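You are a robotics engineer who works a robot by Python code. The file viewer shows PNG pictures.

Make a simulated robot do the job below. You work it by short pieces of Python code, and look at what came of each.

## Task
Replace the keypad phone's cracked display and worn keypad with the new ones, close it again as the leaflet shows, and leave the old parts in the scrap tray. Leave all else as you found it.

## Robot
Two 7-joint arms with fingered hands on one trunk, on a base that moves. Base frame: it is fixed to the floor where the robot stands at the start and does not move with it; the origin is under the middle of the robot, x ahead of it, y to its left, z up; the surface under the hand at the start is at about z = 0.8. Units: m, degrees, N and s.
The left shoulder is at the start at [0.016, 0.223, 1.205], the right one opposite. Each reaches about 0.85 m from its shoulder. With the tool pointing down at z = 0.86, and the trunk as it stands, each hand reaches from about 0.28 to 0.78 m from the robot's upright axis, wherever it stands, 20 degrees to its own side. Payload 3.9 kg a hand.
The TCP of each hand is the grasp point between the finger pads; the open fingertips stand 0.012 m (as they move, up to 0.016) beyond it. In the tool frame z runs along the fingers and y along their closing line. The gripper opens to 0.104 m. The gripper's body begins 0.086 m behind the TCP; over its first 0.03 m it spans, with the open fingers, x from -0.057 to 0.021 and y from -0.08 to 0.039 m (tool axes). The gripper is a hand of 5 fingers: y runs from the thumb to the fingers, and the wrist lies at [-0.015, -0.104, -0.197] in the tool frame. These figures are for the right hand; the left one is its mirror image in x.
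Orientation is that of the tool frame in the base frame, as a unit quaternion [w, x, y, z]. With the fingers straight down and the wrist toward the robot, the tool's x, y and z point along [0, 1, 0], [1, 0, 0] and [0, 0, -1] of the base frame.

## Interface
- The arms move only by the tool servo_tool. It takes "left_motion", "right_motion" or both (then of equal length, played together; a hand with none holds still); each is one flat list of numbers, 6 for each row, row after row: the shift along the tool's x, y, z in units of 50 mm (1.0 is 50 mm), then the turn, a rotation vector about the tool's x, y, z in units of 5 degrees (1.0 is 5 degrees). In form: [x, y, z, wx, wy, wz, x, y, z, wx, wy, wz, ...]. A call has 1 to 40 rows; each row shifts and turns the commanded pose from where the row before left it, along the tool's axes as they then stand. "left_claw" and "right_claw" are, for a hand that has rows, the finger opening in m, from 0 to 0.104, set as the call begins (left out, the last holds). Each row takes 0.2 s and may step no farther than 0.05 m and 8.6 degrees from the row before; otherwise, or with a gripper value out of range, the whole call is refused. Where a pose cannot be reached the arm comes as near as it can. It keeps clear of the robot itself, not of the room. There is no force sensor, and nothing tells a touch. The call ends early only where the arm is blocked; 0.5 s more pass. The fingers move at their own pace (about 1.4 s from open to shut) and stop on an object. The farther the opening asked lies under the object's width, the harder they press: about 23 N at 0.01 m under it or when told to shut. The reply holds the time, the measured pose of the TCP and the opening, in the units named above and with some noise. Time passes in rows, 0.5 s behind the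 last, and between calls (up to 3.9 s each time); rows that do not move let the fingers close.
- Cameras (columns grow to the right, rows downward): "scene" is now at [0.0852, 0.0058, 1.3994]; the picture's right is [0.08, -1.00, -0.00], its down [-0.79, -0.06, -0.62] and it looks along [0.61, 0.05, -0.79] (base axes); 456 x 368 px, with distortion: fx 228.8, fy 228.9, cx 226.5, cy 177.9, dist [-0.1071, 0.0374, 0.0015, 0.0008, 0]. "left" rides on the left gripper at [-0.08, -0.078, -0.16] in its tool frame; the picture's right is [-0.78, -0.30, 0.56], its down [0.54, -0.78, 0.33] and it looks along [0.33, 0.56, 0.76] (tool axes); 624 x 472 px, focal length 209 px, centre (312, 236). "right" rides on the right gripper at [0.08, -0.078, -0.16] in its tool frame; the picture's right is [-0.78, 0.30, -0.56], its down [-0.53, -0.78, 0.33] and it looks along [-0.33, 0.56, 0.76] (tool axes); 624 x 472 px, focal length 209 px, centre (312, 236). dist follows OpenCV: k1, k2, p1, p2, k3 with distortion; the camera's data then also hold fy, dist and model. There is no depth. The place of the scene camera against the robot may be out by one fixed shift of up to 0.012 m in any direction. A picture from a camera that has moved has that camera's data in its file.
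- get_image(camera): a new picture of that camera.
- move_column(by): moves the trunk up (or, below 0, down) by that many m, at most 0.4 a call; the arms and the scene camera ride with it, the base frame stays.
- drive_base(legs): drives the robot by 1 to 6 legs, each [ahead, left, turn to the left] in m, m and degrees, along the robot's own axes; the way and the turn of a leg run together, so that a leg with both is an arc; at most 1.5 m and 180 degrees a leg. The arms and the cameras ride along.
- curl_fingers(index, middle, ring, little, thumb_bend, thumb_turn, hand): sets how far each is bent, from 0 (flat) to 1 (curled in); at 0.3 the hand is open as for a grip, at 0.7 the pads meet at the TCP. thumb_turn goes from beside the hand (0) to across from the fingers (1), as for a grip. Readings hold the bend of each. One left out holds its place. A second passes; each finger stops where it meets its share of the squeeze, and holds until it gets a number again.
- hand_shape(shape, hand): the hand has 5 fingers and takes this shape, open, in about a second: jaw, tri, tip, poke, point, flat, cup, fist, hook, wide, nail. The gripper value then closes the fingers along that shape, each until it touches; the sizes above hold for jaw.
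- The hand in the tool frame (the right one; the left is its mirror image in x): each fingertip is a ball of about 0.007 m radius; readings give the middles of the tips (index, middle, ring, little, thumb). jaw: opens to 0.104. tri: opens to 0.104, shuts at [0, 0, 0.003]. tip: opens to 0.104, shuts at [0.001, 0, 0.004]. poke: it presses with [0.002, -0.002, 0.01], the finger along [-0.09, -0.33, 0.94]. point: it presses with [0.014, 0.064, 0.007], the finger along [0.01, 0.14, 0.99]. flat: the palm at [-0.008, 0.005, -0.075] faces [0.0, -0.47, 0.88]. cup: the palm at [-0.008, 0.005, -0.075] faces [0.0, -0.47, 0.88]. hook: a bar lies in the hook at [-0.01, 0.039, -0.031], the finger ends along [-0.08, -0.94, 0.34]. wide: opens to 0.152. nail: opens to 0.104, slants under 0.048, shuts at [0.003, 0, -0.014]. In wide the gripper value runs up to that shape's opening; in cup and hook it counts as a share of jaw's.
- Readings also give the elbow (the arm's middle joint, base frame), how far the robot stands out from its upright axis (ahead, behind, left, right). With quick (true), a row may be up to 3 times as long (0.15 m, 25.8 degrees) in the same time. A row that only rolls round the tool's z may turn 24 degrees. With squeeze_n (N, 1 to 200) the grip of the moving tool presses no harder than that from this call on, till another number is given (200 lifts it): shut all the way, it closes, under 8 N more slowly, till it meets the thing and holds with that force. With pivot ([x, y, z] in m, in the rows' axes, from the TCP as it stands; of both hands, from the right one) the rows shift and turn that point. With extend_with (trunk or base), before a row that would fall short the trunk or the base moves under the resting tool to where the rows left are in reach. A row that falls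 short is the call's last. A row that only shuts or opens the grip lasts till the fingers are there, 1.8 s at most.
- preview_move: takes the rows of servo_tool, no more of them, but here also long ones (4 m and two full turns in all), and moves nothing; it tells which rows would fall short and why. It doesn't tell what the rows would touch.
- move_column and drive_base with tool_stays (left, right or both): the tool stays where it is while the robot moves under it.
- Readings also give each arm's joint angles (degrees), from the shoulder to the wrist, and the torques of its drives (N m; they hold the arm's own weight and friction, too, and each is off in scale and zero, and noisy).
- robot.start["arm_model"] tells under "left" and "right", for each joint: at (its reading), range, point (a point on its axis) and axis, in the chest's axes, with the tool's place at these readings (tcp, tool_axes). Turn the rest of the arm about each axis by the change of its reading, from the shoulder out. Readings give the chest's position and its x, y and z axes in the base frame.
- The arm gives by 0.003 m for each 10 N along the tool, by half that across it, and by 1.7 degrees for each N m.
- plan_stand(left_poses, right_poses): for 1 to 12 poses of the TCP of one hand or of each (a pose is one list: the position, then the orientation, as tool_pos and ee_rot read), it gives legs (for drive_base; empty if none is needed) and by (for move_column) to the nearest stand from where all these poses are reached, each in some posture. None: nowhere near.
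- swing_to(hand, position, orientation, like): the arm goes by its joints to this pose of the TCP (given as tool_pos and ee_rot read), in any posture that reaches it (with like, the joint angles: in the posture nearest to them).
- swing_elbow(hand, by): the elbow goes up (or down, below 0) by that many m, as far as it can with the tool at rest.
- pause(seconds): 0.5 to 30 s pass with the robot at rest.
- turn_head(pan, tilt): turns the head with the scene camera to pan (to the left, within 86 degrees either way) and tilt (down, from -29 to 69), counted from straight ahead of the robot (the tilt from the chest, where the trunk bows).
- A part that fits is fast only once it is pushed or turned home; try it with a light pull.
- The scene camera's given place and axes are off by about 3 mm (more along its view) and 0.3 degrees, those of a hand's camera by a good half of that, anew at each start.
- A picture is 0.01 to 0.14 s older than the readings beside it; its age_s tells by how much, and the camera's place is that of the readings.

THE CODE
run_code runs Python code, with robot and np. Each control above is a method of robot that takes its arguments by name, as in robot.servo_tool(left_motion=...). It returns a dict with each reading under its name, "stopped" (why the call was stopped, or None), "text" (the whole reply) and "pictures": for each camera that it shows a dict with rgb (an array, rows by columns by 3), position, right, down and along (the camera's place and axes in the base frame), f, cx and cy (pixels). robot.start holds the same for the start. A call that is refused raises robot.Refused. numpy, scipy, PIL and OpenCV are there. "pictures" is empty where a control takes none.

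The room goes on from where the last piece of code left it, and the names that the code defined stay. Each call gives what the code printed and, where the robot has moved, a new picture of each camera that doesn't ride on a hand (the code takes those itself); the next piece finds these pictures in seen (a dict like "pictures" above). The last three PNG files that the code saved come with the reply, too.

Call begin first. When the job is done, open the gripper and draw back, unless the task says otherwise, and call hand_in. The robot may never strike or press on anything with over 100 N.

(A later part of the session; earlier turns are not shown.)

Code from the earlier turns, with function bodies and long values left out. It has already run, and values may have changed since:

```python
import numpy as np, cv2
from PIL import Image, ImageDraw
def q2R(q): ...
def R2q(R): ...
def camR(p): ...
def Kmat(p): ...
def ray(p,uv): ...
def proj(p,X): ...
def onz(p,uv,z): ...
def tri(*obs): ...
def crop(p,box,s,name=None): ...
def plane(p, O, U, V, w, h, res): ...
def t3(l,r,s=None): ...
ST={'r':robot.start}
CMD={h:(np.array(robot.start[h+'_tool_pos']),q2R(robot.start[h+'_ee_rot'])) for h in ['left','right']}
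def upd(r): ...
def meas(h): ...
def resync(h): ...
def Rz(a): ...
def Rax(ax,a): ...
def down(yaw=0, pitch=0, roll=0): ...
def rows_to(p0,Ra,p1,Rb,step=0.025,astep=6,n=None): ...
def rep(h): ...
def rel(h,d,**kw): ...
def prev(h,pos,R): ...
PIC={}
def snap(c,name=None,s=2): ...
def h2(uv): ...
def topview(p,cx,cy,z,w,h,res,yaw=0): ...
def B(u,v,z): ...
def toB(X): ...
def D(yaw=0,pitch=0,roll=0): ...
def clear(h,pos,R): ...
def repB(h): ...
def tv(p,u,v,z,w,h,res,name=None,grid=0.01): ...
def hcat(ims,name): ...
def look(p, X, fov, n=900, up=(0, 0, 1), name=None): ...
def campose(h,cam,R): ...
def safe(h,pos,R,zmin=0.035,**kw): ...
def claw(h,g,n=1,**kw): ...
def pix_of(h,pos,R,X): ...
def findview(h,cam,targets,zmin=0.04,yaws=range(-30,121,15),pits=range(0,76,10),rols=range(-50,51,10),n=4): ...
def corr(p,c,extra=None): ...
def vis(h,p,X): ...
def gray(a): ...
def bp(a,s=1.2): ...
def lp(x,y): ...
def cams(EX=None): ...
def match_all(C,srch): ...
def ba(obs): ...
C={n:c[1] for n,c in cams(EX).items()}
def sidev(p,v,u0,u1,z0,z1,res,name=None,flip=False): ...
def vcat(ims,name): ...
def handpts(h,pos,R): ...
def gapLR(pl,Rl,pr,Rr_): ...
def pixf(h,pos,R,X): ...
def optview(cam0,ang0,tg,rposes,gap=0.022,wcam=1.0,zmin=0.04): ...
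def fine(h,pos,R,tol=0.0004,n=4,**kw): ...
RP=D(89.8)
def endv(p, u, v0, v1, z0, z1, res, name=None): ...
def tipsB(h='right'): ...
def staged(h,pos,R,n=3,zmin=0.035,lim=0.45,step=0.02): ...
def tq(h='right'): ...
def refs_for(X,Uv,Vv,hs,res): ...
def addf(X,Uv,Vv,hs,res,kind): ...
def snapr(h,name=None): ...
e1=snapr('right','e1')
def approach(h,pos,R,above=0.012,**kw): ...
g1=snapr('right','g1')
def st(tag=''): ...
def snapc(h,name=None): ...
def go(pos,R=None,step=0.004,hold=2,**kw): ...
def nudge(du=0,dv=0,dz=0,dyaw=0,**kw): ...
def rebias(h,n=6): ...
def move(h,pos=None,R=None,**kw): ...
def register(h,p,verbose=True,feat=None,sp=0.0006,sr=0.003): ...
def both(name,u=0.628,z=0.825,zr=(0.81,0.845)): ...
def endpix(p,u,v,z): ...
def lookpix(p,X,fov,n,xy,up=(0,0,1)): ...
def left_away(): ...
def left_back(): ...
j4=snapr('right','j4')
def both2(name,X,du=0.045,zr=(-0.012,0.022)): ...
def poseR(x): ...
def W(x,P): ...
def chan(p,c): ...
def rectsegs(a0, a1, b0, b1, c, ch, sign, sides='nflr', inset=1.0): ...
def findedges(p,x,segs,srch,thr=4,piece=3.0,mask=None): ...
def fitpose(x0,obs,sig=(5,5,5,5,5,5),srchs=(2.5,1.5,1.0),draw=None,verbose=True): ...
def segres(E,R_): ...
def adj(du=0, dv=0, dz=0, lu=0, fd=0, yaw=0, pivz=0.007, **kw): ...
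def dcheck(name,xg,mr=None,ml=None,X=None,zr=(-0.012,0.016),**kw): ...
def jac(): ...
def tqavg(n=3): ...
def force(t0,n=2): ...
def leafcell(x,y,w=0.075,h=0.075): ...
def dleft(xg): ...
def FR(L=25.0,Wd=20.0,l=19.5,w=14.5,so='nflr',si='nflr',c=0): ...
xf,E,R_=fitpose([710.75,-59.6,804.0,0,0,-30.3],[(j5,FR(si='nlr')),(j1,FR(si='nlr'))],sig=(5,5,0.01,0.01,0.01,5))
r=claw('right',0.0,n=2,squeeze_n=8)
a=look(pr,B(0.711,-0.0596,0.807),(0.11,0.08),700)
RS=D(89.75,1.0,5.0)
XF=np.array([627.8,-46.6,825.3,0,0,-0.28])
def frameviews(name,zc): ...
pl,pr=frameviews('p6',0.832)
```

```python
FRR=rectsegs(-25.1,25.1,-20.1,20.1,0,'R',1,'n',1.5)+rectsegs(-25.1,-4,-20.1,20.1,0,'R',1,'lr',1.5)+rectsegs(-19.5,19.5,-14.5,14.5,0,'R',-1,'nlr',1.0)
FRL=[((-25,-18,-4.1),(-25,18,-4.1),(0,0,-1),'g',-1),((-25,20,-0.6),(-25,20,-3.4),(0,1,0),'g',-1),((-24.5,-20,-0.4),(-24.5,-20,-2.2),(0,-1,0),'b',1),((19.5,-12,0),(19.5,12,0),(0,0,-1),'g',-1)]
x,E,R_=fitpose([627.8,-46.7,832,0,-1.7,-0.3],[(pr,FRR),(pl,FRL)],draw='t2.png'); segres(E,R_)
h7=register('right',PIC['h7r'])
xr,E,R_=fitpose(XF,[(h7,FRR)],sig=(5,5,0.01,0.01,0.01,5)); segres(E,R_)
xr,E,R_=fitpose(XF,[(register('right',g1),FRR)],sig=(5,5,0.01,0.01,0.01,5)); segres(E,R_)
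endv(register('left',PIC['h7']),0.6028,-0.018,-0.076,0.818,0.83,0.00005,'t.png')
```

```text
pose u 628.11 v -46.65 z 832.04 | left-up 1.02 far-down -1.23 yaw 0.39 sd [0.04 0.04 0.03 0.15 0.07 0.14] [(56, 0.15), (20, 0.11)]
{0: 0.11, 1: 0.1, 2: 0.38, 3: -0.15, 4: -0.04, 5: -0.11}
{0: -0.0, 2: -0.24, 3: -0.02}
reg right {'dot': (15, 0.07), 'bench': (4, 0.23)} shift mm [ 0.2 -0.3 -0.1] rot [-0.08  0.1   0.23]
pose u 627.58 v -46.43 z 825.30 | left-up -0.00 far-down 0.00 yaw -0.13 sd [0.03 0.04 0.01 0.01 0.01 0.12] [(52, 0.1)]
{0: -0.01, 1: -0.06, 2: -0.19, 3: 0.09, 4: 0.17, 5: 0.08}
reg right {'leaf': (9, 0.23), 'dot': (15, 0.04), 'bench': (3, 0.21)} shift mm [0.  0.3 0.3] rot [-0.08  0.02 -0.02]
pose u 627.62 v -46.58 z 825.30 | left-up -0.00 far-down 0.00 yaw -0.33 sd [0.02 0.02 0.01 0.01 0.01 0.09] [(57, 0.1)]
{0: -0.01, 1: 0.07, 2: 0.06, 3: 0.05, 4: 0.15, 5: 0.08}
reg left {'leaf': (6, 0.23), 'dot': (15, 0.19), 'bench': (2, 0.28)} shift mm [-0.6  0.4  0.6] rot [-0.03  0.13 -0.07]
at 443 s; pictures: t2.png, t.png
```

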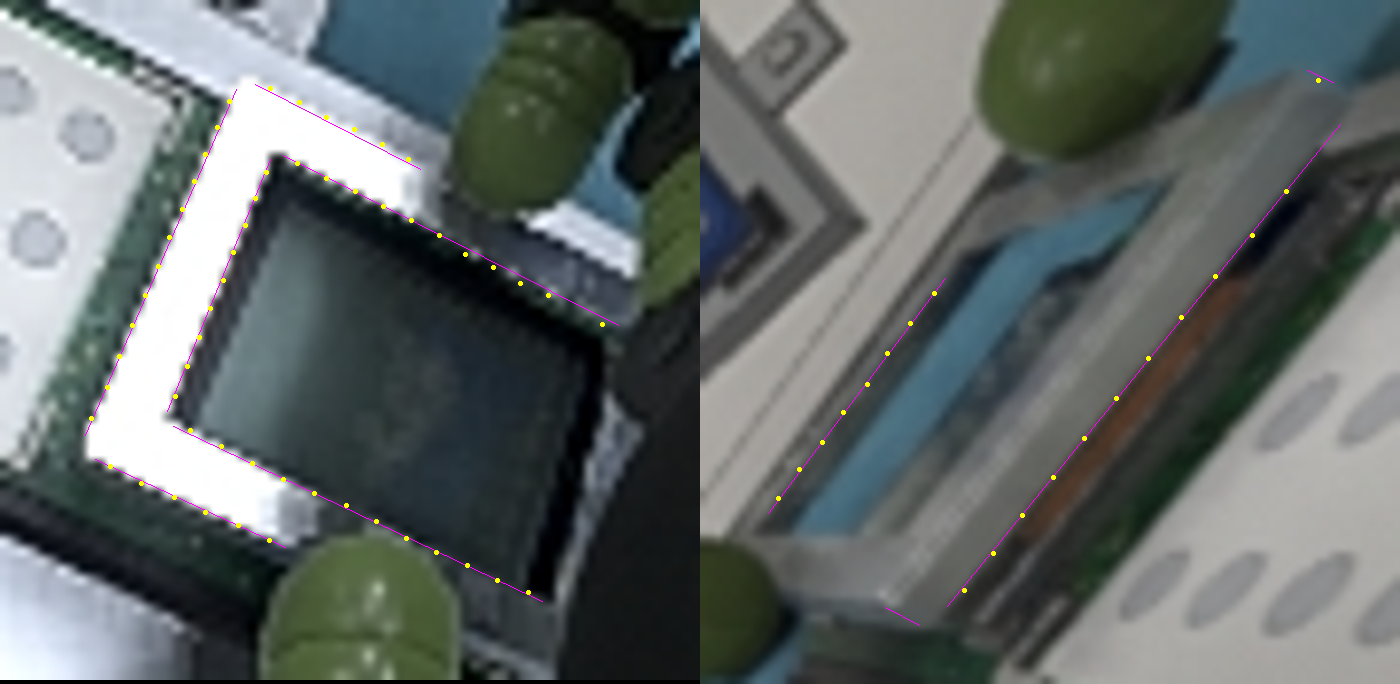

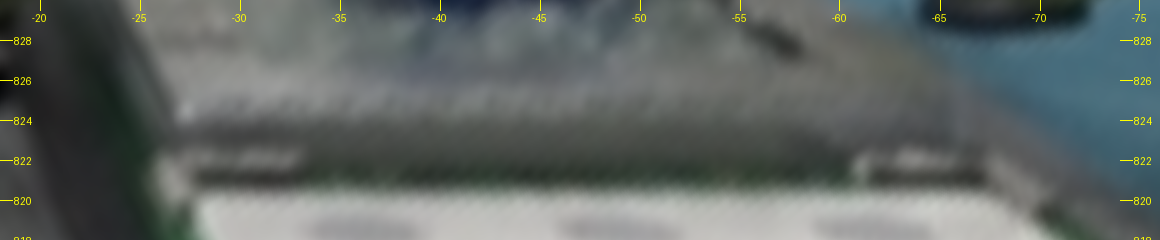

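```python
XF=np.array([627.65,-46.5,825.2,0,0,-0.25])
def fcheck(name,xg):
    pl,pr=frameviews(name,xg[2]/1000)
    x,E,R_=fitpose(xg,[(pr,FRR),(pl,FRL)],sig=(2,2,1,1,1,2),srchs=(2.0,1.5,1.0)); print('off',np.round(x-XF,2)); return x
adj(du=-0.45,dv=0.15,dz=-2.5,lu=-0.6,fd=0.6,yaw=-0.6,pivz=0.008)
x=fcheck('p7',XF+[0,0,4.3,0.4,-0.6,0])
e=x-XF
adj(du=-e[0]*0.8,dv=-e[1]*0.8,dz=-2.0,yaw=-e[5]*0.5,pivz=0.008,step=0.001)
x=fcheck('p8',XF+[0,0,e[2]-2,x[3],x[4],0])
```

```text
cmd [627.7 -47.  820.5] read-cmd [ 0.9  2.5 -0.3] gap 0.0339 tq [23.38 -0.14  3.97  6.49  0.99  0.04 -0.04]
reg left {'leaf': (5, 0.16), 'dot': (14, 0.18), 'bench': (2, 0.29)} shift mm [-1.3  1.4 -0.1] rot [ 0.25 -0.05 -0.31]
reg right {'dot': (15, 0.07), 'bench': (6, 0.34)} shift mm [ 0.6  0.6 -1.9] rot [0.07 0.21 0.06]
pose u 627.70 v -46.40 z 829.05 | left-up 0.14 far-down -0.28 yaw -0.07 sd [0.04 0.03 0.03 0.12 0.07 0.12] [(57, 0.1), (22, 0.09)]
off [ 0.05  0.1   3.85  0.14 -0.28  0.18]
cmd [627.6 -47.1 818.5] read-cmd [ 0.8  1.9 -0.2] gap 0.0339 tq [22.6  -0.53  4.27  6.18  0.91  0.12 -0.04]
reg left {'leaf': (5, 0.18), 'dot': (14, 0.17), 'bench': (3, 0.3)} shift mm [-1.3  1.4 -0.1] rot [ 0.24 -0.04 -0.29]
reg right {'dot': (15, 0.08), 'bench': (6, 0.33)} shift mm [ 0.7  0.7 -1.3] rot [0.11 0.17 0.01]
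pose u 627.63 v -46.25 z 827.57 | left-up 0.11 far-down -0.27 yaw -0.17 sd [0.04 0.04 0.03 0.12 0.06 0.14] [(57, 0.11), (21, 0.09)]
off [-0.02  0.25  2.37  0.11 -0.27  0.08]
at 445 s; pictures: scene, t.png
```

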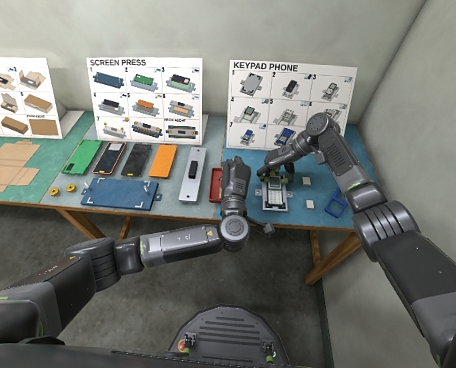

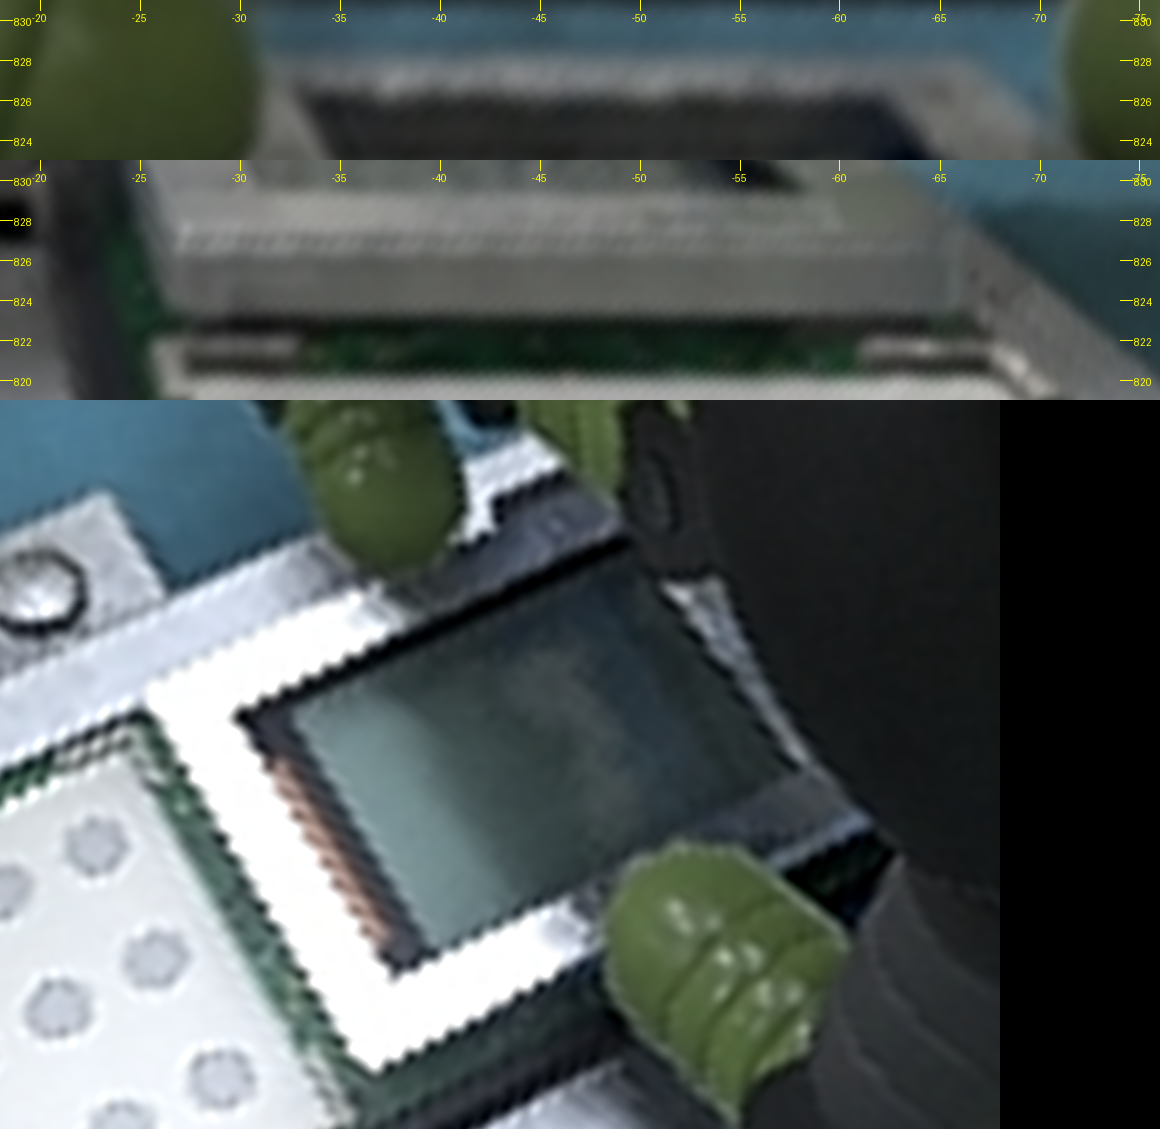

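```python
t0=tqavg(3)
adj(dv=-0.25,dz=-1.4,step=0.001); print(force(t0))
x=fcheck('p9',XF+[0,0,1.0,0,0,0])
adj(dz=-1.2,step=0.001); print(force(t0))
x=fcheck('p10',XF+[0,0,0.2,0,0,0])
```

```text
cmd [627.6 -47.4 817.1] read-cmd [ 1.2  2.5 -1.2] gap 0.034 tq [22.49 -0.56  3.82  6.12  0.95  0.12  0.05]
[ 0.5 -0.7  0.3]
reg left {'leaf': (5, 0.15), 'dot': (14, 0.17), 'bench': (2, 0.34)} shift mm [-1.3  1.4 -0.1] rot [ 0.26 -0.06 -0.28]
reg right {'dot': (15, 0.1), 'bench': (6, 0.38)} shift mm [ 0.6  0.6 -1.7] rot [0.08 0.16 0.01]
pose u 626.96 v -46.03 z 826.17 | left-up -1.31 far-down -0.25 yaw -1.41 sd [0.03 0.03 0.03 0.13 0.06 0.11] [(56, 0.09), (20, 0.06)]
off [-0.69  0.47  0.97 -1.31 -0.25 -1.16]
cmd [627.6 -47.4 815.9] read-cmd [ 1.5  2.4 -0.5] gap 0.0342 tq [21.19 -0.2   3.21  5.99  0.65 -0.09  0.02]
[1.5 0.  2.6]
reg left {'leaf': (5, 0.17), 'dot': (14, 0.17), 'bench': (3, 0.26)} shift mm [-1.2  1.6 -0.1] rot [ 0.23 -0.04 -0.3 ]
reg right {'dot': (15, 0.06), 'bench': (6, 0.27)} shift mm [ 0.8  0.6 -1.3] rot [0.07 0.21 0.05]
pose u 627.53 v -46.56 z 825.47 | left-up 0.29 far-down 0.38 yaw -1.18 sd [0.03 0.04 0.03 0.15 0.08 0.12] [(57, 0.09), (18, 0.1)]
off [-0.12 -0.06  0.27  0.29  0.38 -0.93]
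at 448 s; pictures: scene, t.png
```

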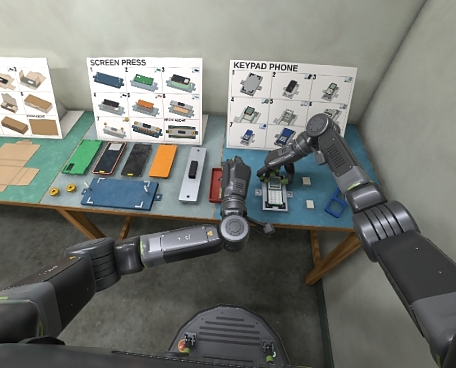

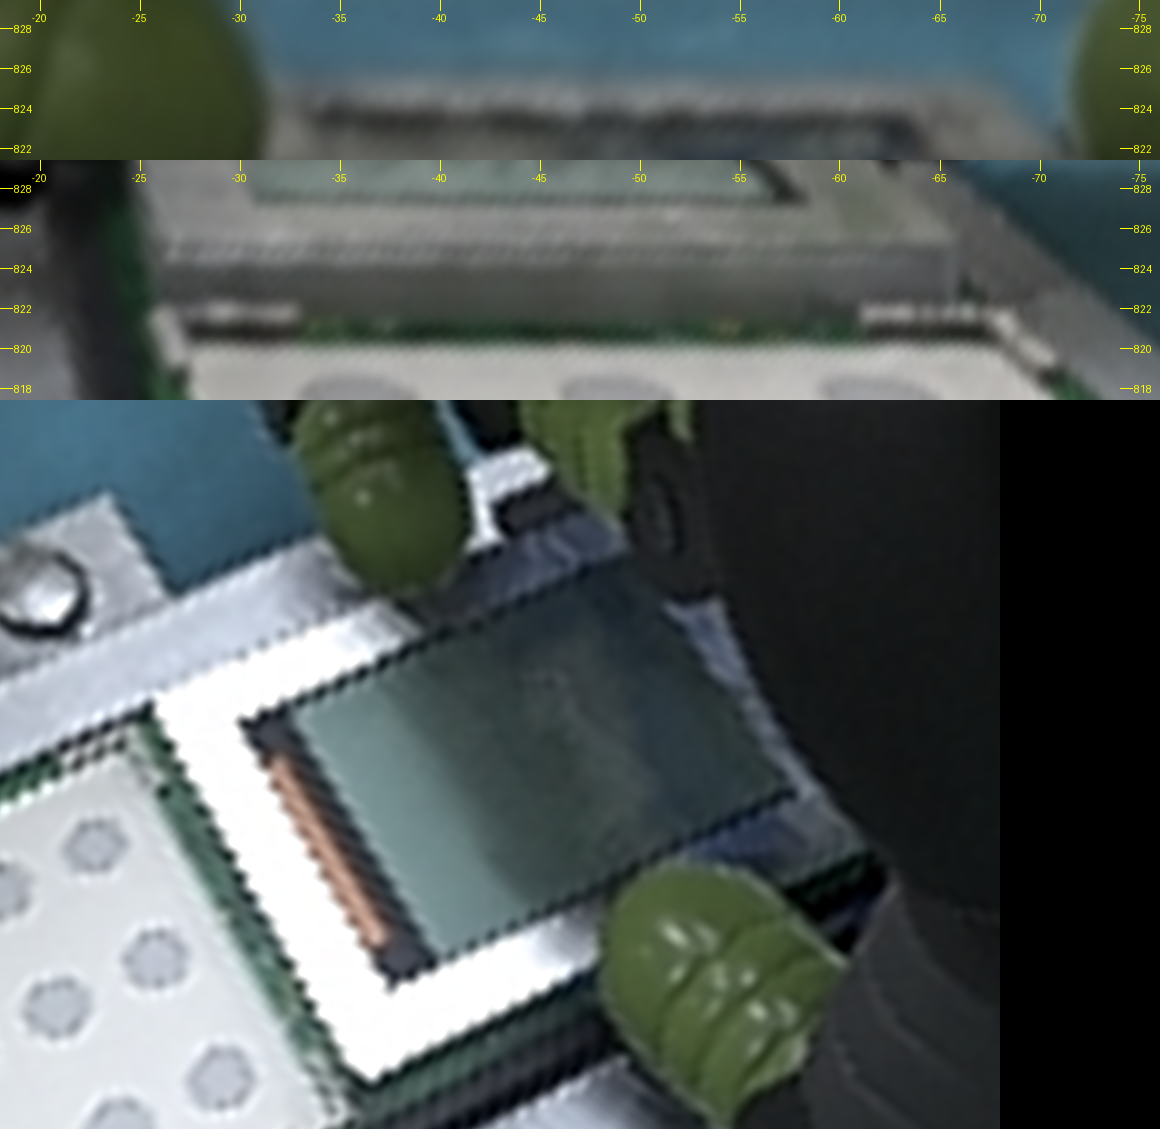

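```python
adj(yaw=1.0,step=0.001); print(force(t0))
x=fcheck('p11',x)
adj(dz=-1.0,step=0.001); print(force(t0))
x=fcheck('p12',x)
```

```text
cmd [627.6 -47.4 815.9] read-cmd [ 2.4  2.6 -0.1] gap 0.0337 tq [21.9  -0.66  3.67  6.51  1.02 -0.15 -0.05]
[ 1.4 -0.8  1. ]
reg left {'leaf': (5, 0.18), 'dot': (14, 0.19), 'bench': (2, 0.33)} shift mm [-1.2  1.3 -0.1] rot [ 0.26 -0.05 -0.3 ]
reg right {'dot': (15, 0.1), 'bench': (6, 0.23)} shift mm [ 0.6  0.8 -1.1] rot [0.03 0.32 0.22]
pose u 627.56 v -46.47 z 825.50 | left-up 0.59 far-down 0.35 yaw -1.00 sd [0.03 0.04 0.03 0.16 0.08 0.12] [(57, 0.1), (18, 0.1)]
off [-0.09  0.03  0.3   0.59  0.35 -0.75]
cmd [627.6 -47.4 814.9] read-cmd [2.5 2.5 0.7] gap 0.0342 tq [20.82  0.14  3.49  5.49  0.61  0.08 -0.19]
[ 0.1 -0.1  3.3]
reg left {'leaf': (5, 0.16), 'dot': (14, 0.18), 'bench': (2, 0.39)} shift mm [-1.5  1.6 -0. ] rot [ 0.25 -0.06 -0.27]
reg right {'dot': (15, 0.09), 'bench': (6, 0.22)} shift mm [ 0.8  0.7 -0.7] rot [0.04 0.28 0.23]
pose u 627.54 v -46.55 z 825.46 | left-up 0.29 far-down 0.40 yaw -1.03 sd [0.03 0.04 0.03 0.15 0.08 0.12] [(57, 0.11), (18, 0.1)]
off [-0.11 -0.05  0.26  0.29  0.4  -0.78]
at 450 s; pictures: scene, t.png
```

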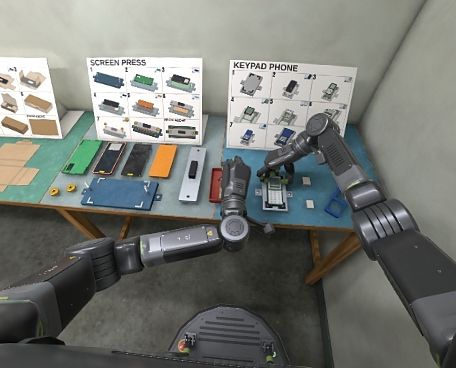

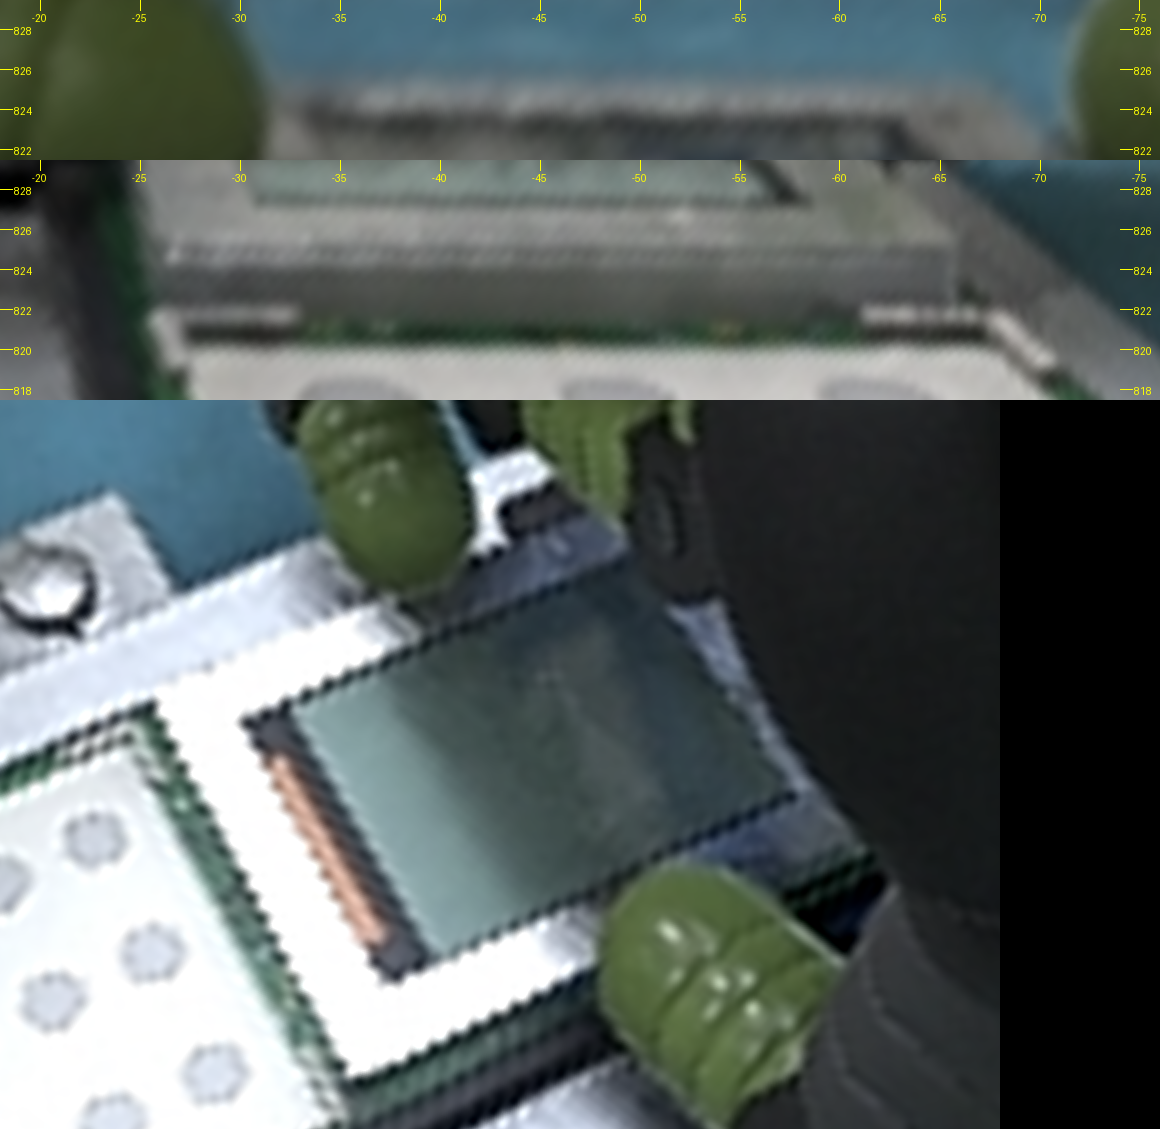

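```python
adj(dz=1.4,step=0.001); print(force(t0))
adj(yaw=1.2,step=0.001); print(force(t0))
x=fcheck('p13',x)
adj(dz=-0.7,step=0.001)
r=claw('right',0.043,n=1,squeeze_n=5); r=claw('right',0.043,n=2); print(r['right_finger_gap'])
nudge(dz=8,step=0.002,hold=0); nudge(dz=10,step=0.006)
x=fcheck('p14',x)
```

```text
cmd [627.6 -47.4 816.3] read-cmd [ 2.4  2.6 -0.7] gap 0.0342 tq [21.64 -0.7   3.56  6.1   1.02  0.02 -0.11]
[ 0.6 -1.3  1.6]
cmd [627.6 -47.4 816.3] read-cmd [ 2.3  2.6 -0.6] gap 0.0342 tq [21.98 -0.86  3.44  6.7   1.16  0.16 -0.15]
[-0.4 -1.9  1.6]
reg left {'leaf': (5, 0.18), 'dot': (14, 0.19), 'bench': (2, 0.26)} shift mm [-1.5  1.3 -0. ] rot [ 0.26 -0.05 -0.29]
reg right {'dot': (15, 0.11), 'bench': (5, 0.3)} shift mm [ 0.5  0.8 -1.8] rot [0.1  0.27 0.35]
pose u 627.53 v -46.39 z 825.50 | left-up 0.54 far-down 0.30 yaw -1.10 sd [0.03 0.03 0.03 0.16 0.08 0.11] [(57, 0.08), (18, 0.16)]
off [-0.12  0.11  0.3   0.54  0.3  -0.85]
cmd [627.6 -47.4 815.6] read-cmd [2.1 2.6 0.2] gap 0.0339 tq [23.06 -1.05  3.55  6.26  1.07  0.54 -0.26]
0.0427
cmd [627.6 -47.4 823.6] read-cmd [ 0.1  1.8 -1. ] gap 0.0427 tq [23.5   0.3   4.23  6.4   1.01 -0.09 -0.04]
cmd [627.6 -47.4 833.6] read-cmd [1.6 2.8 0.1] gap 0.0427 tq [24.02  0.02  4.32  5.78  1.04  0.03 -0.05]
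reg left {'leaf': (4, 0.32), 'dot': (14, 0.17), 'bench': (3, 0.27)} shift mm [-1.3  1.3  0. ] rot [ 0.22 -0.07 -0.23]
reg right {'dot': (15, 0.08), 'bench': (7, 0.33)} shift mm [ 0.3  0.6 -1.9] rot [0.04 0.24 0.06]
pose u 627.50 v -46.47 z 825.48 | left-up 0.07 far-down 0.28 yaw -0.95 sd [0.04 0.04 0.03 0.14 0.07 0.13] [(54, 0.1), (18, 0.09)]
off [-0.15  0.03  0.28  0.07  0.28 -0.7 ]
at 458 s; pictures: scene, t.png
```

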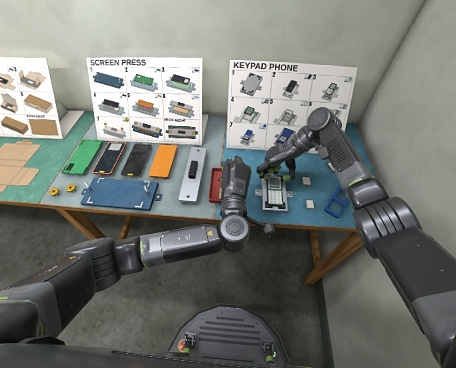

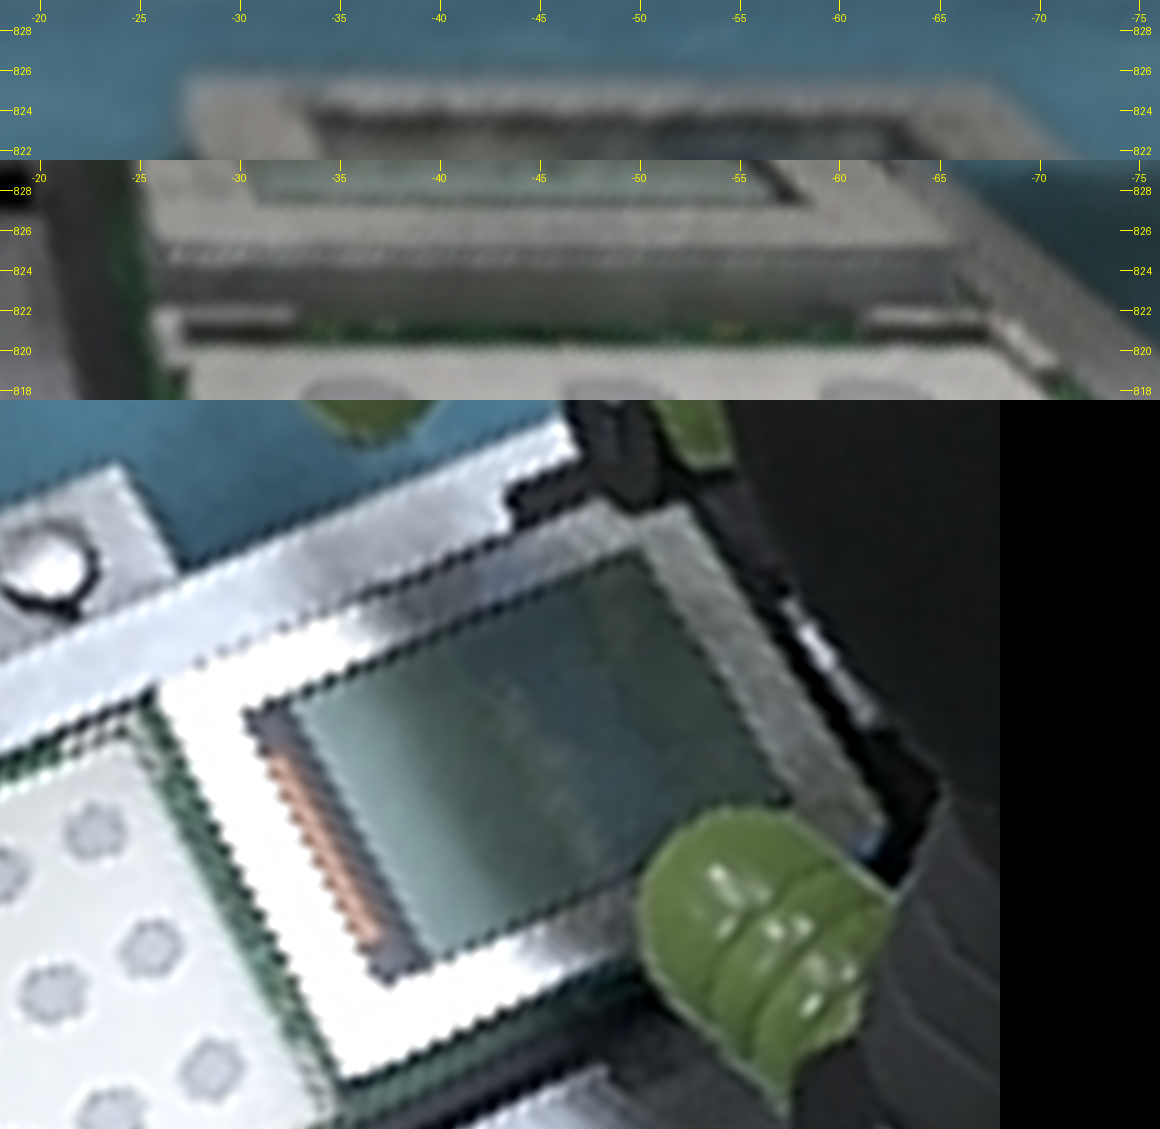

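```python
go(B(0.6275,-0.0477,0.862),RP,step=0.008,astep=2)
upd(robot.hand_shape(shape='tip',hand='right')); r=claw('right',0.0195,n=4,squeeze_n=15); print(r['right_finger_gap'],np.array(r['right_fingertips'])[[0,4]])
go(B(0.6275,-0.0477,0.841),RP,step=0.006)
t0=tqavg(4)
pl=snapr('left'); a=endv(pl,0.628,-0.01,-0.085,0.818,0.842,0.00007)
for i in range(9):
    move('right',CMD['right'][0]+[0,0,-0.002 if i<2 else -0.001],quiet=True,hold=2); F=force(t0); print(round(CMD['right'][0][2]*1000,1),F)
    if F[2]>11: break
pl=snapr('left'); b=endv(pl,0.628,-0.01,-0.085,0.818,0.842,0.00007)
nudge(dz=8,step=0.002,hold=0); nudge(dz=20,step=0.007)
x=fcheck('p15',x); vcat([a,b,Image.open('t.png').crop((0,0,1160,400))],'t.png')
```

```text
cmd [627.5 -47.7 862. ] read-cmd [1.3 1.8 0.3] gap 0.0427 tq [22.18  0.37  5.39  5.65  0.99  0.38 -0.05]
0.0192 [[ 0.      0.0158  0.004 ]
 [ 0.0002 -0.0178  0.0032]]
cmd [627.5 -47.7 841. ] read-cmd [-1.2  3.  -0.1] gap 0.0193 tq [21.26  0.24  5.36  6.38  0.86  0.42 -0.02]
reg left {'leaf': (7, 0.17), 'dot': (14, 0.12), 'bench': (3, 0.43)} shift mm [-1.4  1.3 -0. ] rot [ 0.23 -0.06 -0.26]
839.0 [-0.  -0.  -0.2]
837.0 [0.4 0.3 2.8]
836.0 [-2.3 -1.   6.3]
835.0 [-1.4 -1.   8.7]
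834.0 [-0.9 -0.8 10.6]
833.0 [-1.1 -2.1 14. ]
reg left {'leaf': (7, 0.14), 'dot': (14, 0.19), 'bench': (4, 0.3)} shift mm [-1.9  1.3 -0. ] rot [ 0.28 -0.14 -0.31]
cmd [627.5 -47.7 841. ] read-cmd [ 0.8  2.2 -0.5] gap 0.0214 tq [21.52  0.43  5.27  6.36  0.92  0.37  0.  ]
cmd [627.5 -47.7 861. ] read-cmd [0.7 2.1 0.5] gap 0.021 tq [21.61  0.63  5.46  6.08  0.95  0.38 -0.04]
reg left {'leaf': (7, 0.14), 'dot': (14, 0.15), 'bench': (3, 0.49)} shift mm [-1.4  1.4 -0. ] rot [ 0.23 -0.06 -0.26]
reg right {'dot': (15, 0.08), 'bench': (7, 0.82)} shift mm [ 0.8  0.8 -1.5] rot [0.11 0.21 0.04]
pose u 627.55 v -46.62 z 825.51 | left-up 0.02 far-down 0.22 yaw -1.09 sd [0.04 0.04 0.03 0.14 0.07 0.15] [(56, 0.1), (18, 0.09)]
off [-0.1  -0.12  0.31  0.02  0.22 -0.84]
at 475 s; pictures: scene, t.png
```

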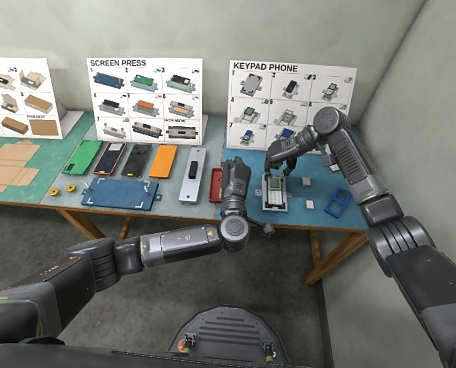

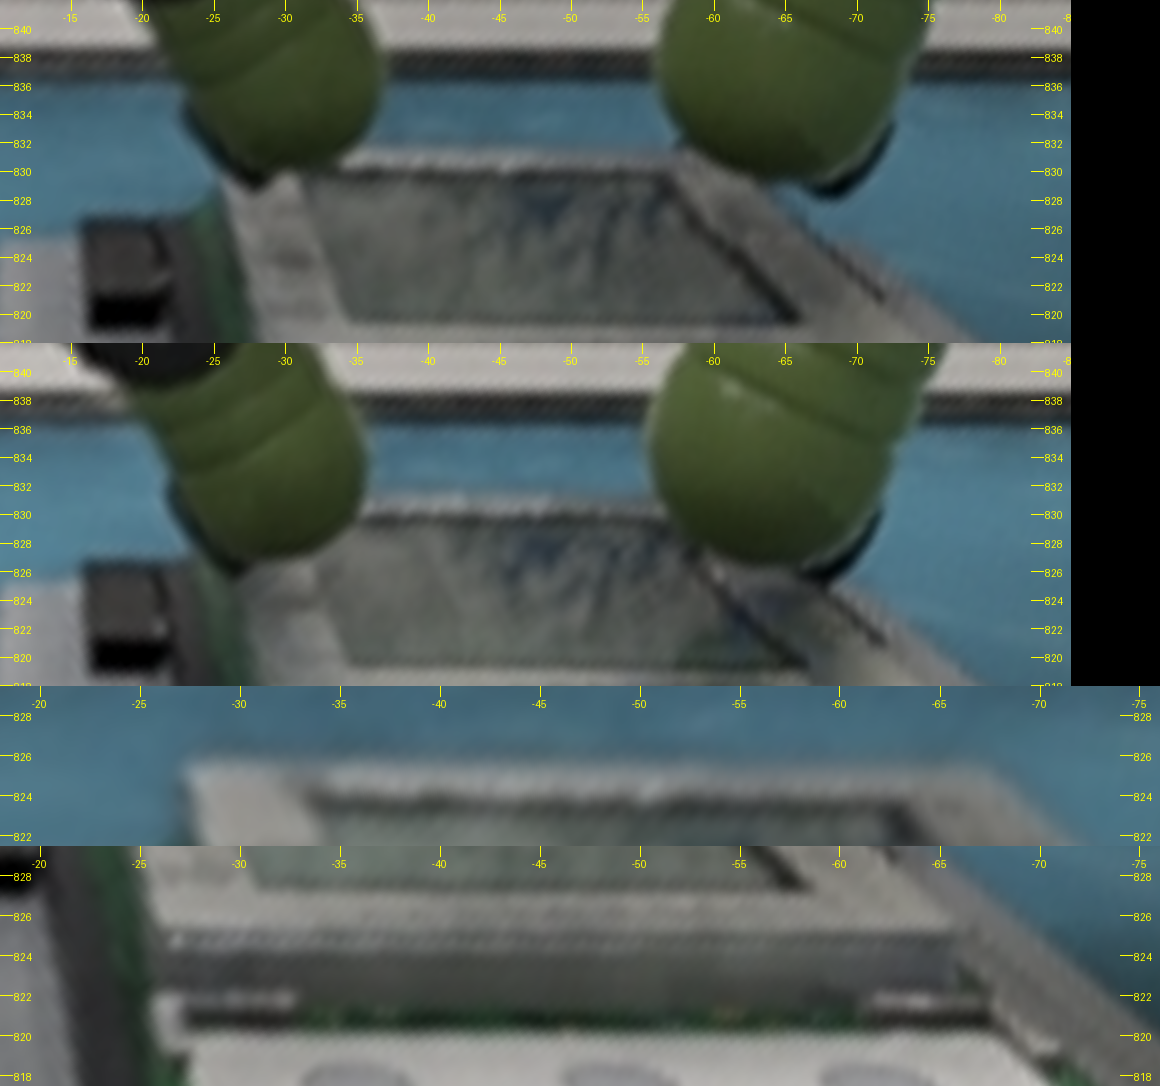

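```python
xo,E,R_=fitpose(XF,[(h7,FRR),(register('left',PIC['h7'],verbose=False),FRL)],sig=(2,2,1,1,1,2),srchs=(2.0,1.5,1.0))
KP=rectsegs(-22.0,13.2,-17.8,17.8,0,'g',1,'nlr',2.0)+[((22.2,7,0),(22.2,17,0),(1,0,0),'G',-1),((22.2,-17,0),(22.2,-7,0),(1,0,0),'o',-1),((14.5,17.9,0),(21.5,17.9,0),(0,1,0),'G',-1),((14.5,-17.9,0),(21.5,-17.9,0),(0,-1,0),'o',-1),((14.5,6.3,0),(21.5,6.3,0),(0,-1,0),'G',-1),((14.5,-6.3,0),(21.5,-6.3,0),(0,1,0),'o',-1),((13.2,-5,0),(13.2,5,0),(1,0,0),'g',-1)]
xk,E,R_=fitpose([576.2,-46.5,828.6,0,0,-0.25],[(C['b1'],KP),(C['c6'],KP),(C['b7'],KP),(e1,KP)],sig=(5,5,1,0.01,0.01,5)); segres(E,R_)
xn,E,R_=fitpose([731,-262.5,807.4,0,0,18],[(j4,KP),(C['b8'],KP)],sig=(5,5,1,0.01,0.01,5),srchs=(3,2,1),draw='t.png'); segres(E,R_)
tv(j4,0.74,-0.262,0.8074,0.09,0.12,0.00015,'t2.png')
```

```text
pose u 627.09 v -46.87 z 826.03 | left-up -0.53 far-down 1.41 yaw 0.20 sd [0.04 0.04 0.04 0.17 0.09 0.13] [(52, 0.11), (18, 0.1)]
pose u 576.24 v -46.42 z 828.32 | left-up -0.00 far-down 0.00 yaw -0.35 sd [0.01 0.01 0.06 0.01 0.01 0.05] [(48, 0.18), (48, 0.11), (48, 0.19), (47, 0.29)]
{0: -0.1, 1: 0.03, 2: -0.05, 3: -0.26, 4: -0.0, 5: 0.14, 6: 0.16, 7: -0.32, 8: -0.19, 9: 0.0}
{0: 0.0, 1: 0.01, 2: 0.04, 3: 0.01, 4: 0.14, 5: 0.24, 6: 0.24, 7: -0.31, 8: -0.01, 9: 0.21}
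{0: -0.15, 1: -0.14, 2: -0.34, 3: -0.38, 4: -0.19, 5: 0.1, 6: 0.2, 7: -0.21, 8: -0.09, 9: 0.0}
{0: 0.07, 1: 0.14, 2: 0.11, 3: -0.4, 4: -0.38, 5: -0.02, 6: -0.09, 7: -0.34, 8: -0.18, 9: -0.15}
pose u 733.09 v -260.54 z 807.00 | left-up 0.00 far-down 0.00 yaw 19.86 sd [0.18 0.11 0.34 0.01 0.01 0.24] [(13, 0.07), (26, 0.09)]
{0: 0.01, 1: 0.09, 3: 0.13}
{0: 0.01, 1: 0.03, 3: -0.26, 4: -0.28, 9: 0.18}
at 475 s; pictures: t.png, t2.png
```

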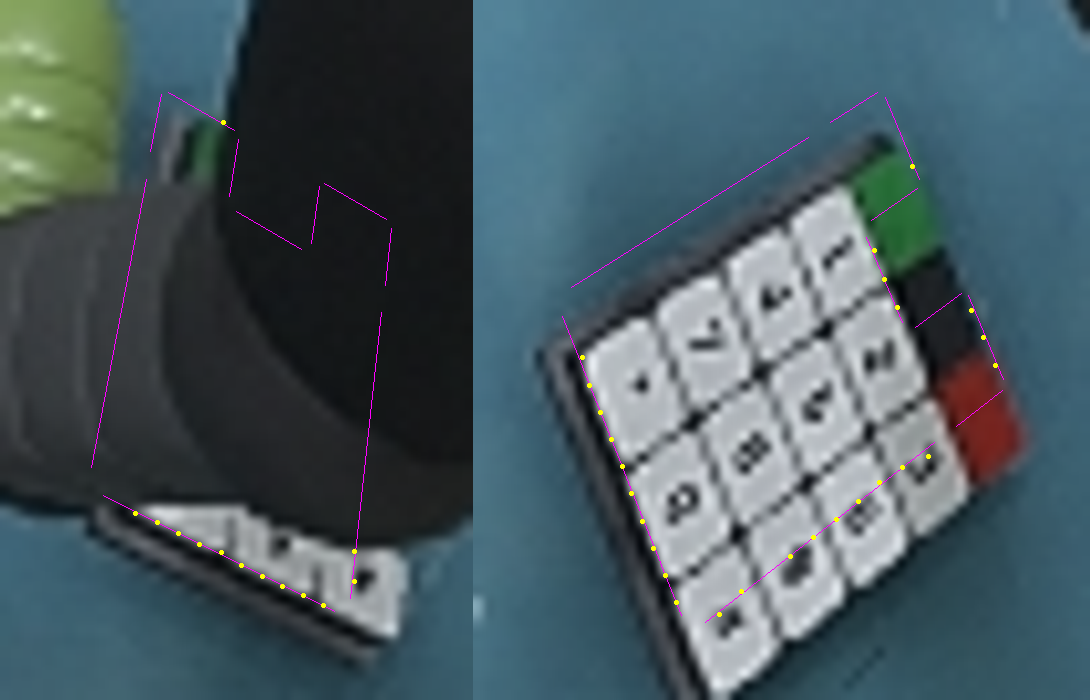

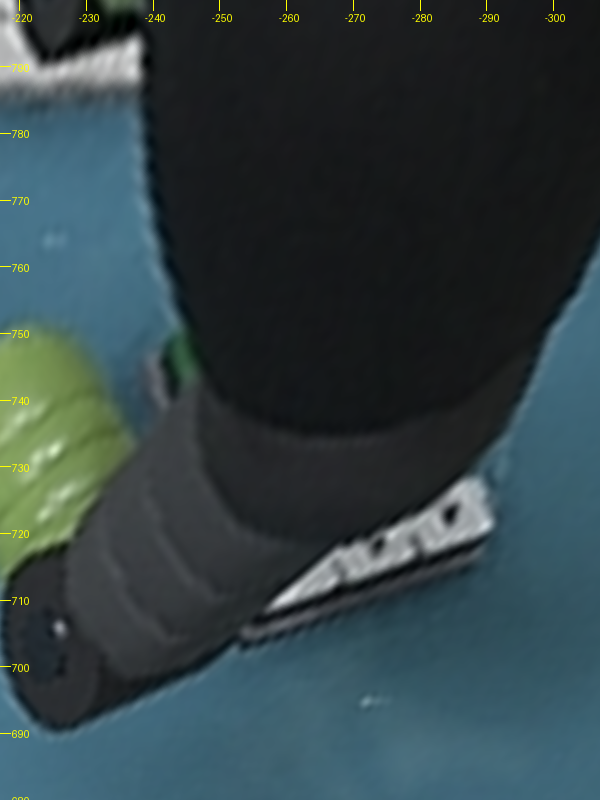

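```python
xn,E,R_=fitpose([735,-265.8,807.3,0,0,18.5],[(C['b8'],KP)],sig=(5,5,0.01,0.01,0.01,5),srchs=(3,2,1)); segres(E,R_)
XK=np.array([576.24,-46.42,828.4,0,0,-0.3])
upd(robot.hand_shape(shape='tri',hand='right')); claw('right',0.056,n=4)
RK=D(xn[5]); PK=B(xn[0]/1000-0.0005,xn[1]/1000-0.0012,0.812)
print(prev('right',PK,RK).split('\n')[0],clear('right',PK,RK))
staged('right',B(0.66,-0.13,0.87),D(50),2)
upd(robot.swing_elbow(hand='right',by=-0.03)); print(ST['r']['stands out'])
staged('right',PK+B(-0.01,0,0.055),RK,5,lim=0.435)
move('right',hold=2,quiet=True); pr=snapr('right','q1r')
xn2,E,R_=fitpose(xn,[(pr,KP)],sig=(5,5,0.01,0.01,0.01,5),srchs=(3,2,1),draw='t.png')
```

```text
pose u 735.15 v -266.81 z 807.30 | left-up -0.00 far-down 0.00 yaw 19.92 sd [0.05 0.05 0.01 0.01 0.01 0.17] [(48, 0.17)]
{0: -0.03, 1: 0.4, 2: 0.19, 3: -0.27, 4: -0.21, 5: 0.1, 6: 0.13, 7: -0.16, 8: -0.08, 9: 0.29}
every row is in reach {'bench': -0.003, 'leaf': 0.002, 'wall': 0.047}
right t 480.8 pos [ 0.6311 -0.2287  0.8691] err mm [-0.4  2.9 -0.9] rot err [-0.2  0.2 -0.4] gap 0.056 stopped None
right B [ 0.6591 -0.1272  0.8691] elbow [ 0.3197 -0.2859  0.985 ] j [40.8, 24.8, -22.7, 79.2, 54.7, -77.6, -32.0] out [0.624, 0.355, 0.354, 0.427]
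[0.625, 0.356, 0.355, 0.347]
right t 486.6 pos [ 0.6739 -0.3764  0.8665] err mm [ 0.1  1.7 -0.5] rot err [-0.1 -0.2 -0.2] gap 0.0561 stopped None
right B [ 0.7245 -0.2663  0.8665] elbow [ 0.3394 -0.2591  0.9894] j [44.2, 17.9, 2.3, 63.6, 30.3, -75.3, -29.7] out [0.696, 0.356, 0.354, 0.433]
reg right {'leaf': (11, 0.13), 'bench': (7, 0.17)} shift mm [-0.8  0.6 -1.5] rot [ 0.14  0.07 -0.03]
pose u 735.52 v -266.49 z 807.30 | left-up -0.00 far-down 0.00 yaw 19.89 sd [0.05 0.05 0.01 0.01 0.01 0.17] [(48, 0.14)]
at 487 s; pictures: scene, t.png
```

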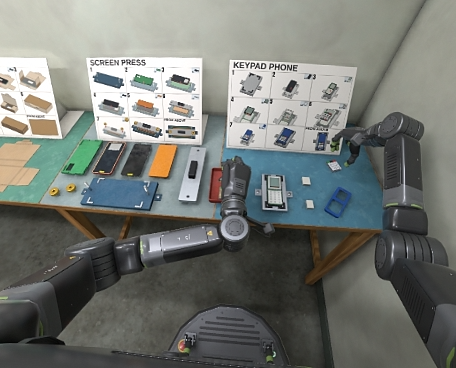

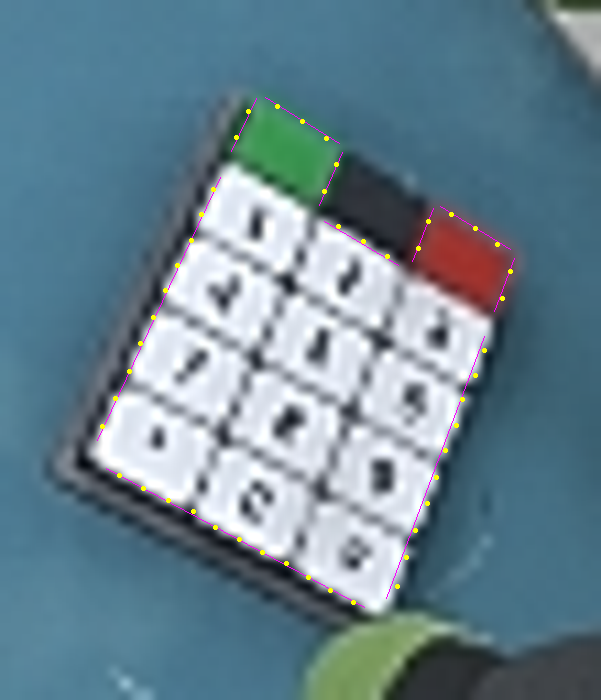

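```python
RK=D(19.9); PK=B(0.7354,-0.2666-0.001,0.812)
go(PK+[0,0,0.04],RK,step=0.008); t0=tqavg(3)
go(PK+[0,0,0.02],RK,step=0.005); print(force(t0))
go(PK+[0,0,0.006],RK,step=0.004); print(force(t0),ST['r']['stands out']); t0=tqavg(4)
for i in range(8):
    move('right',CMD['right'][0]+[0,0,-0.002 if i<2 else -0.0007],quiet=True,hold=2); F=force(t0); print(round(CMD['right'][0][2]*1000,1),F)
    if F[2]>1.3: break
pr=snapr('right','q2r'); look(pr,B(0.7354,-0.2666,0.81),(0.14,0.10),1000,name='t.png')
```

```text
cmd [ 735.4 -267.6  852. ] read-cmd [-0.7  2.3 -1. ] gap 0.0561 tq [21.36  2.63  1.96  7.88  0.52  0.92 -0.02]
cmd [ 735.4 -267.6  832. ] read-cmd [-0.5  2.5  0.4] gap 0.0561 tq [21.46  2.05  1.68  7.88  0.49  0.98 -0.02]
[-0.7 -0.3  0.8]
cmd [ 735.4 -267.6  818. ] read-cmd [ 0.2  0.1 -0.5] gap 0.0561 tq [21.55  2.22  1.68  8.02  0.48  0.87 -0.03]
[ 0.  -0.2  0.1] [0.708, 0.356, 0.354, 0.435]
816.0 [ 0.  -0.1  0. ]
814.0 [-0.1 -0.2  0.1]
813.3 [-0.2 -0.3  0.4]
812.6 [-0.2 -0.3  0.3]
811.9 [ 0.2 -0.3  0.5]
811.2 [ 0.5 -0.1  1.9]
reg right {'leaf': (7, 0.1), 'bench': (4, 0.17)} shift mm [-0.5 -0.5 -0.6] rot [ 0.37  0.17 -0.04]
at 499 s; pictures: scene, t.png
```

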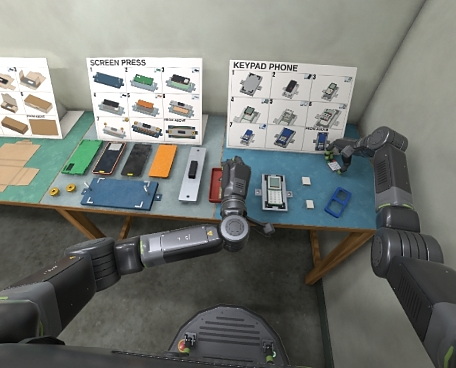

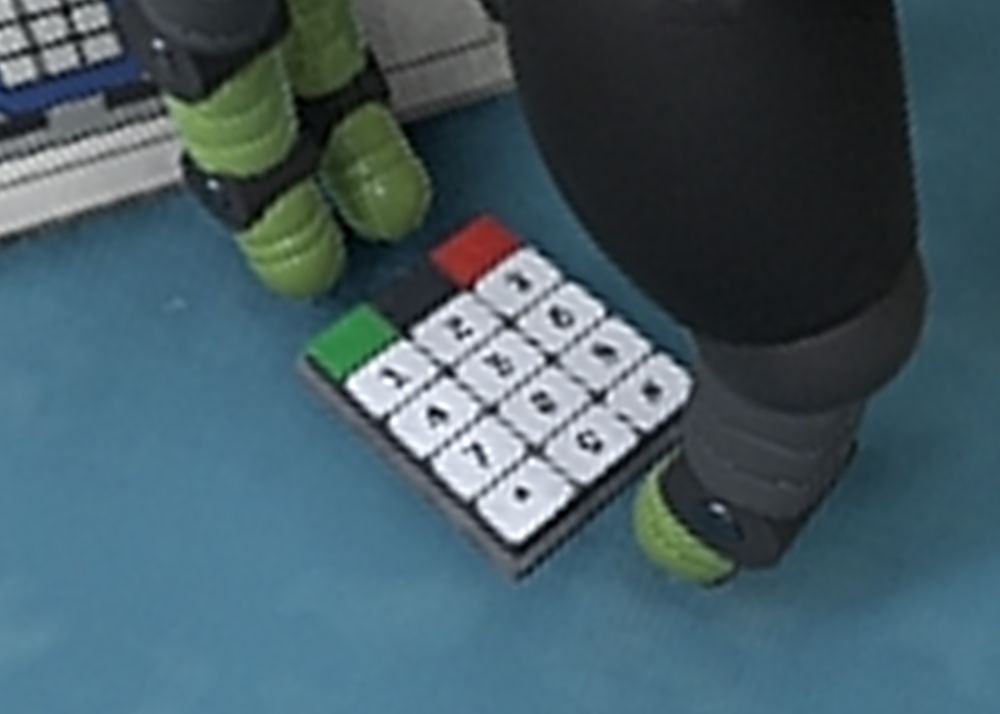

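```python
r=claw('right',0.0,squeeze_n=6); r=claw('right',0.0,n=3); print(r['right_finger_gap'],force(t0),np.array(r['right_fingertips'])[[0,1,4]])
nudge(dz=5,step=0.001)
pr=snapr('right','q3r'); x,E,R_=fitpose(xn2+[0,0,4.5,0,0,0],[(pr,KP)],sig=(3,3,1,2,2,5),srchs=(3,2,1))
hcat([look(pr,B(0.7354,-0.2666,0.812),(0.10,0.08),700),tv(PIC['q1r'],0.6576,-0.158,0.8085,0.05,0.056,0.0001,grid=0.005)],'t.png')
```

```text
0.0372 [-0.1 -0.4  3.8] [[ 0.0091  0.0234  0.004 ]
 [-0.008   0.0241  0.0036]
 [ 0.0001 -0.0297  0.003 ]]
cmd [ 735.4 -267.6  816.2] read-cmd [0.1 2.2 0. ] gap 0.0308 tq [19.72  2.3   1.5   7.    0.43  0.66 -0.06]
reg right {'leaf': (7, 0.1), 'bench': (4, 0.28)} shift mm [-0.7 -0.5 -0.3] rot [ 0.33  0.09 -0.05]
pose u 734.57 v -264.89 z 810.92 | left-up 0.20 far-down 4.84 yaw 18.37 sd [0.56 0.23 0.9  0.71 0.69 0.33] [(27, 0.13)]
at 503 s; pictures: scene, t.png
```

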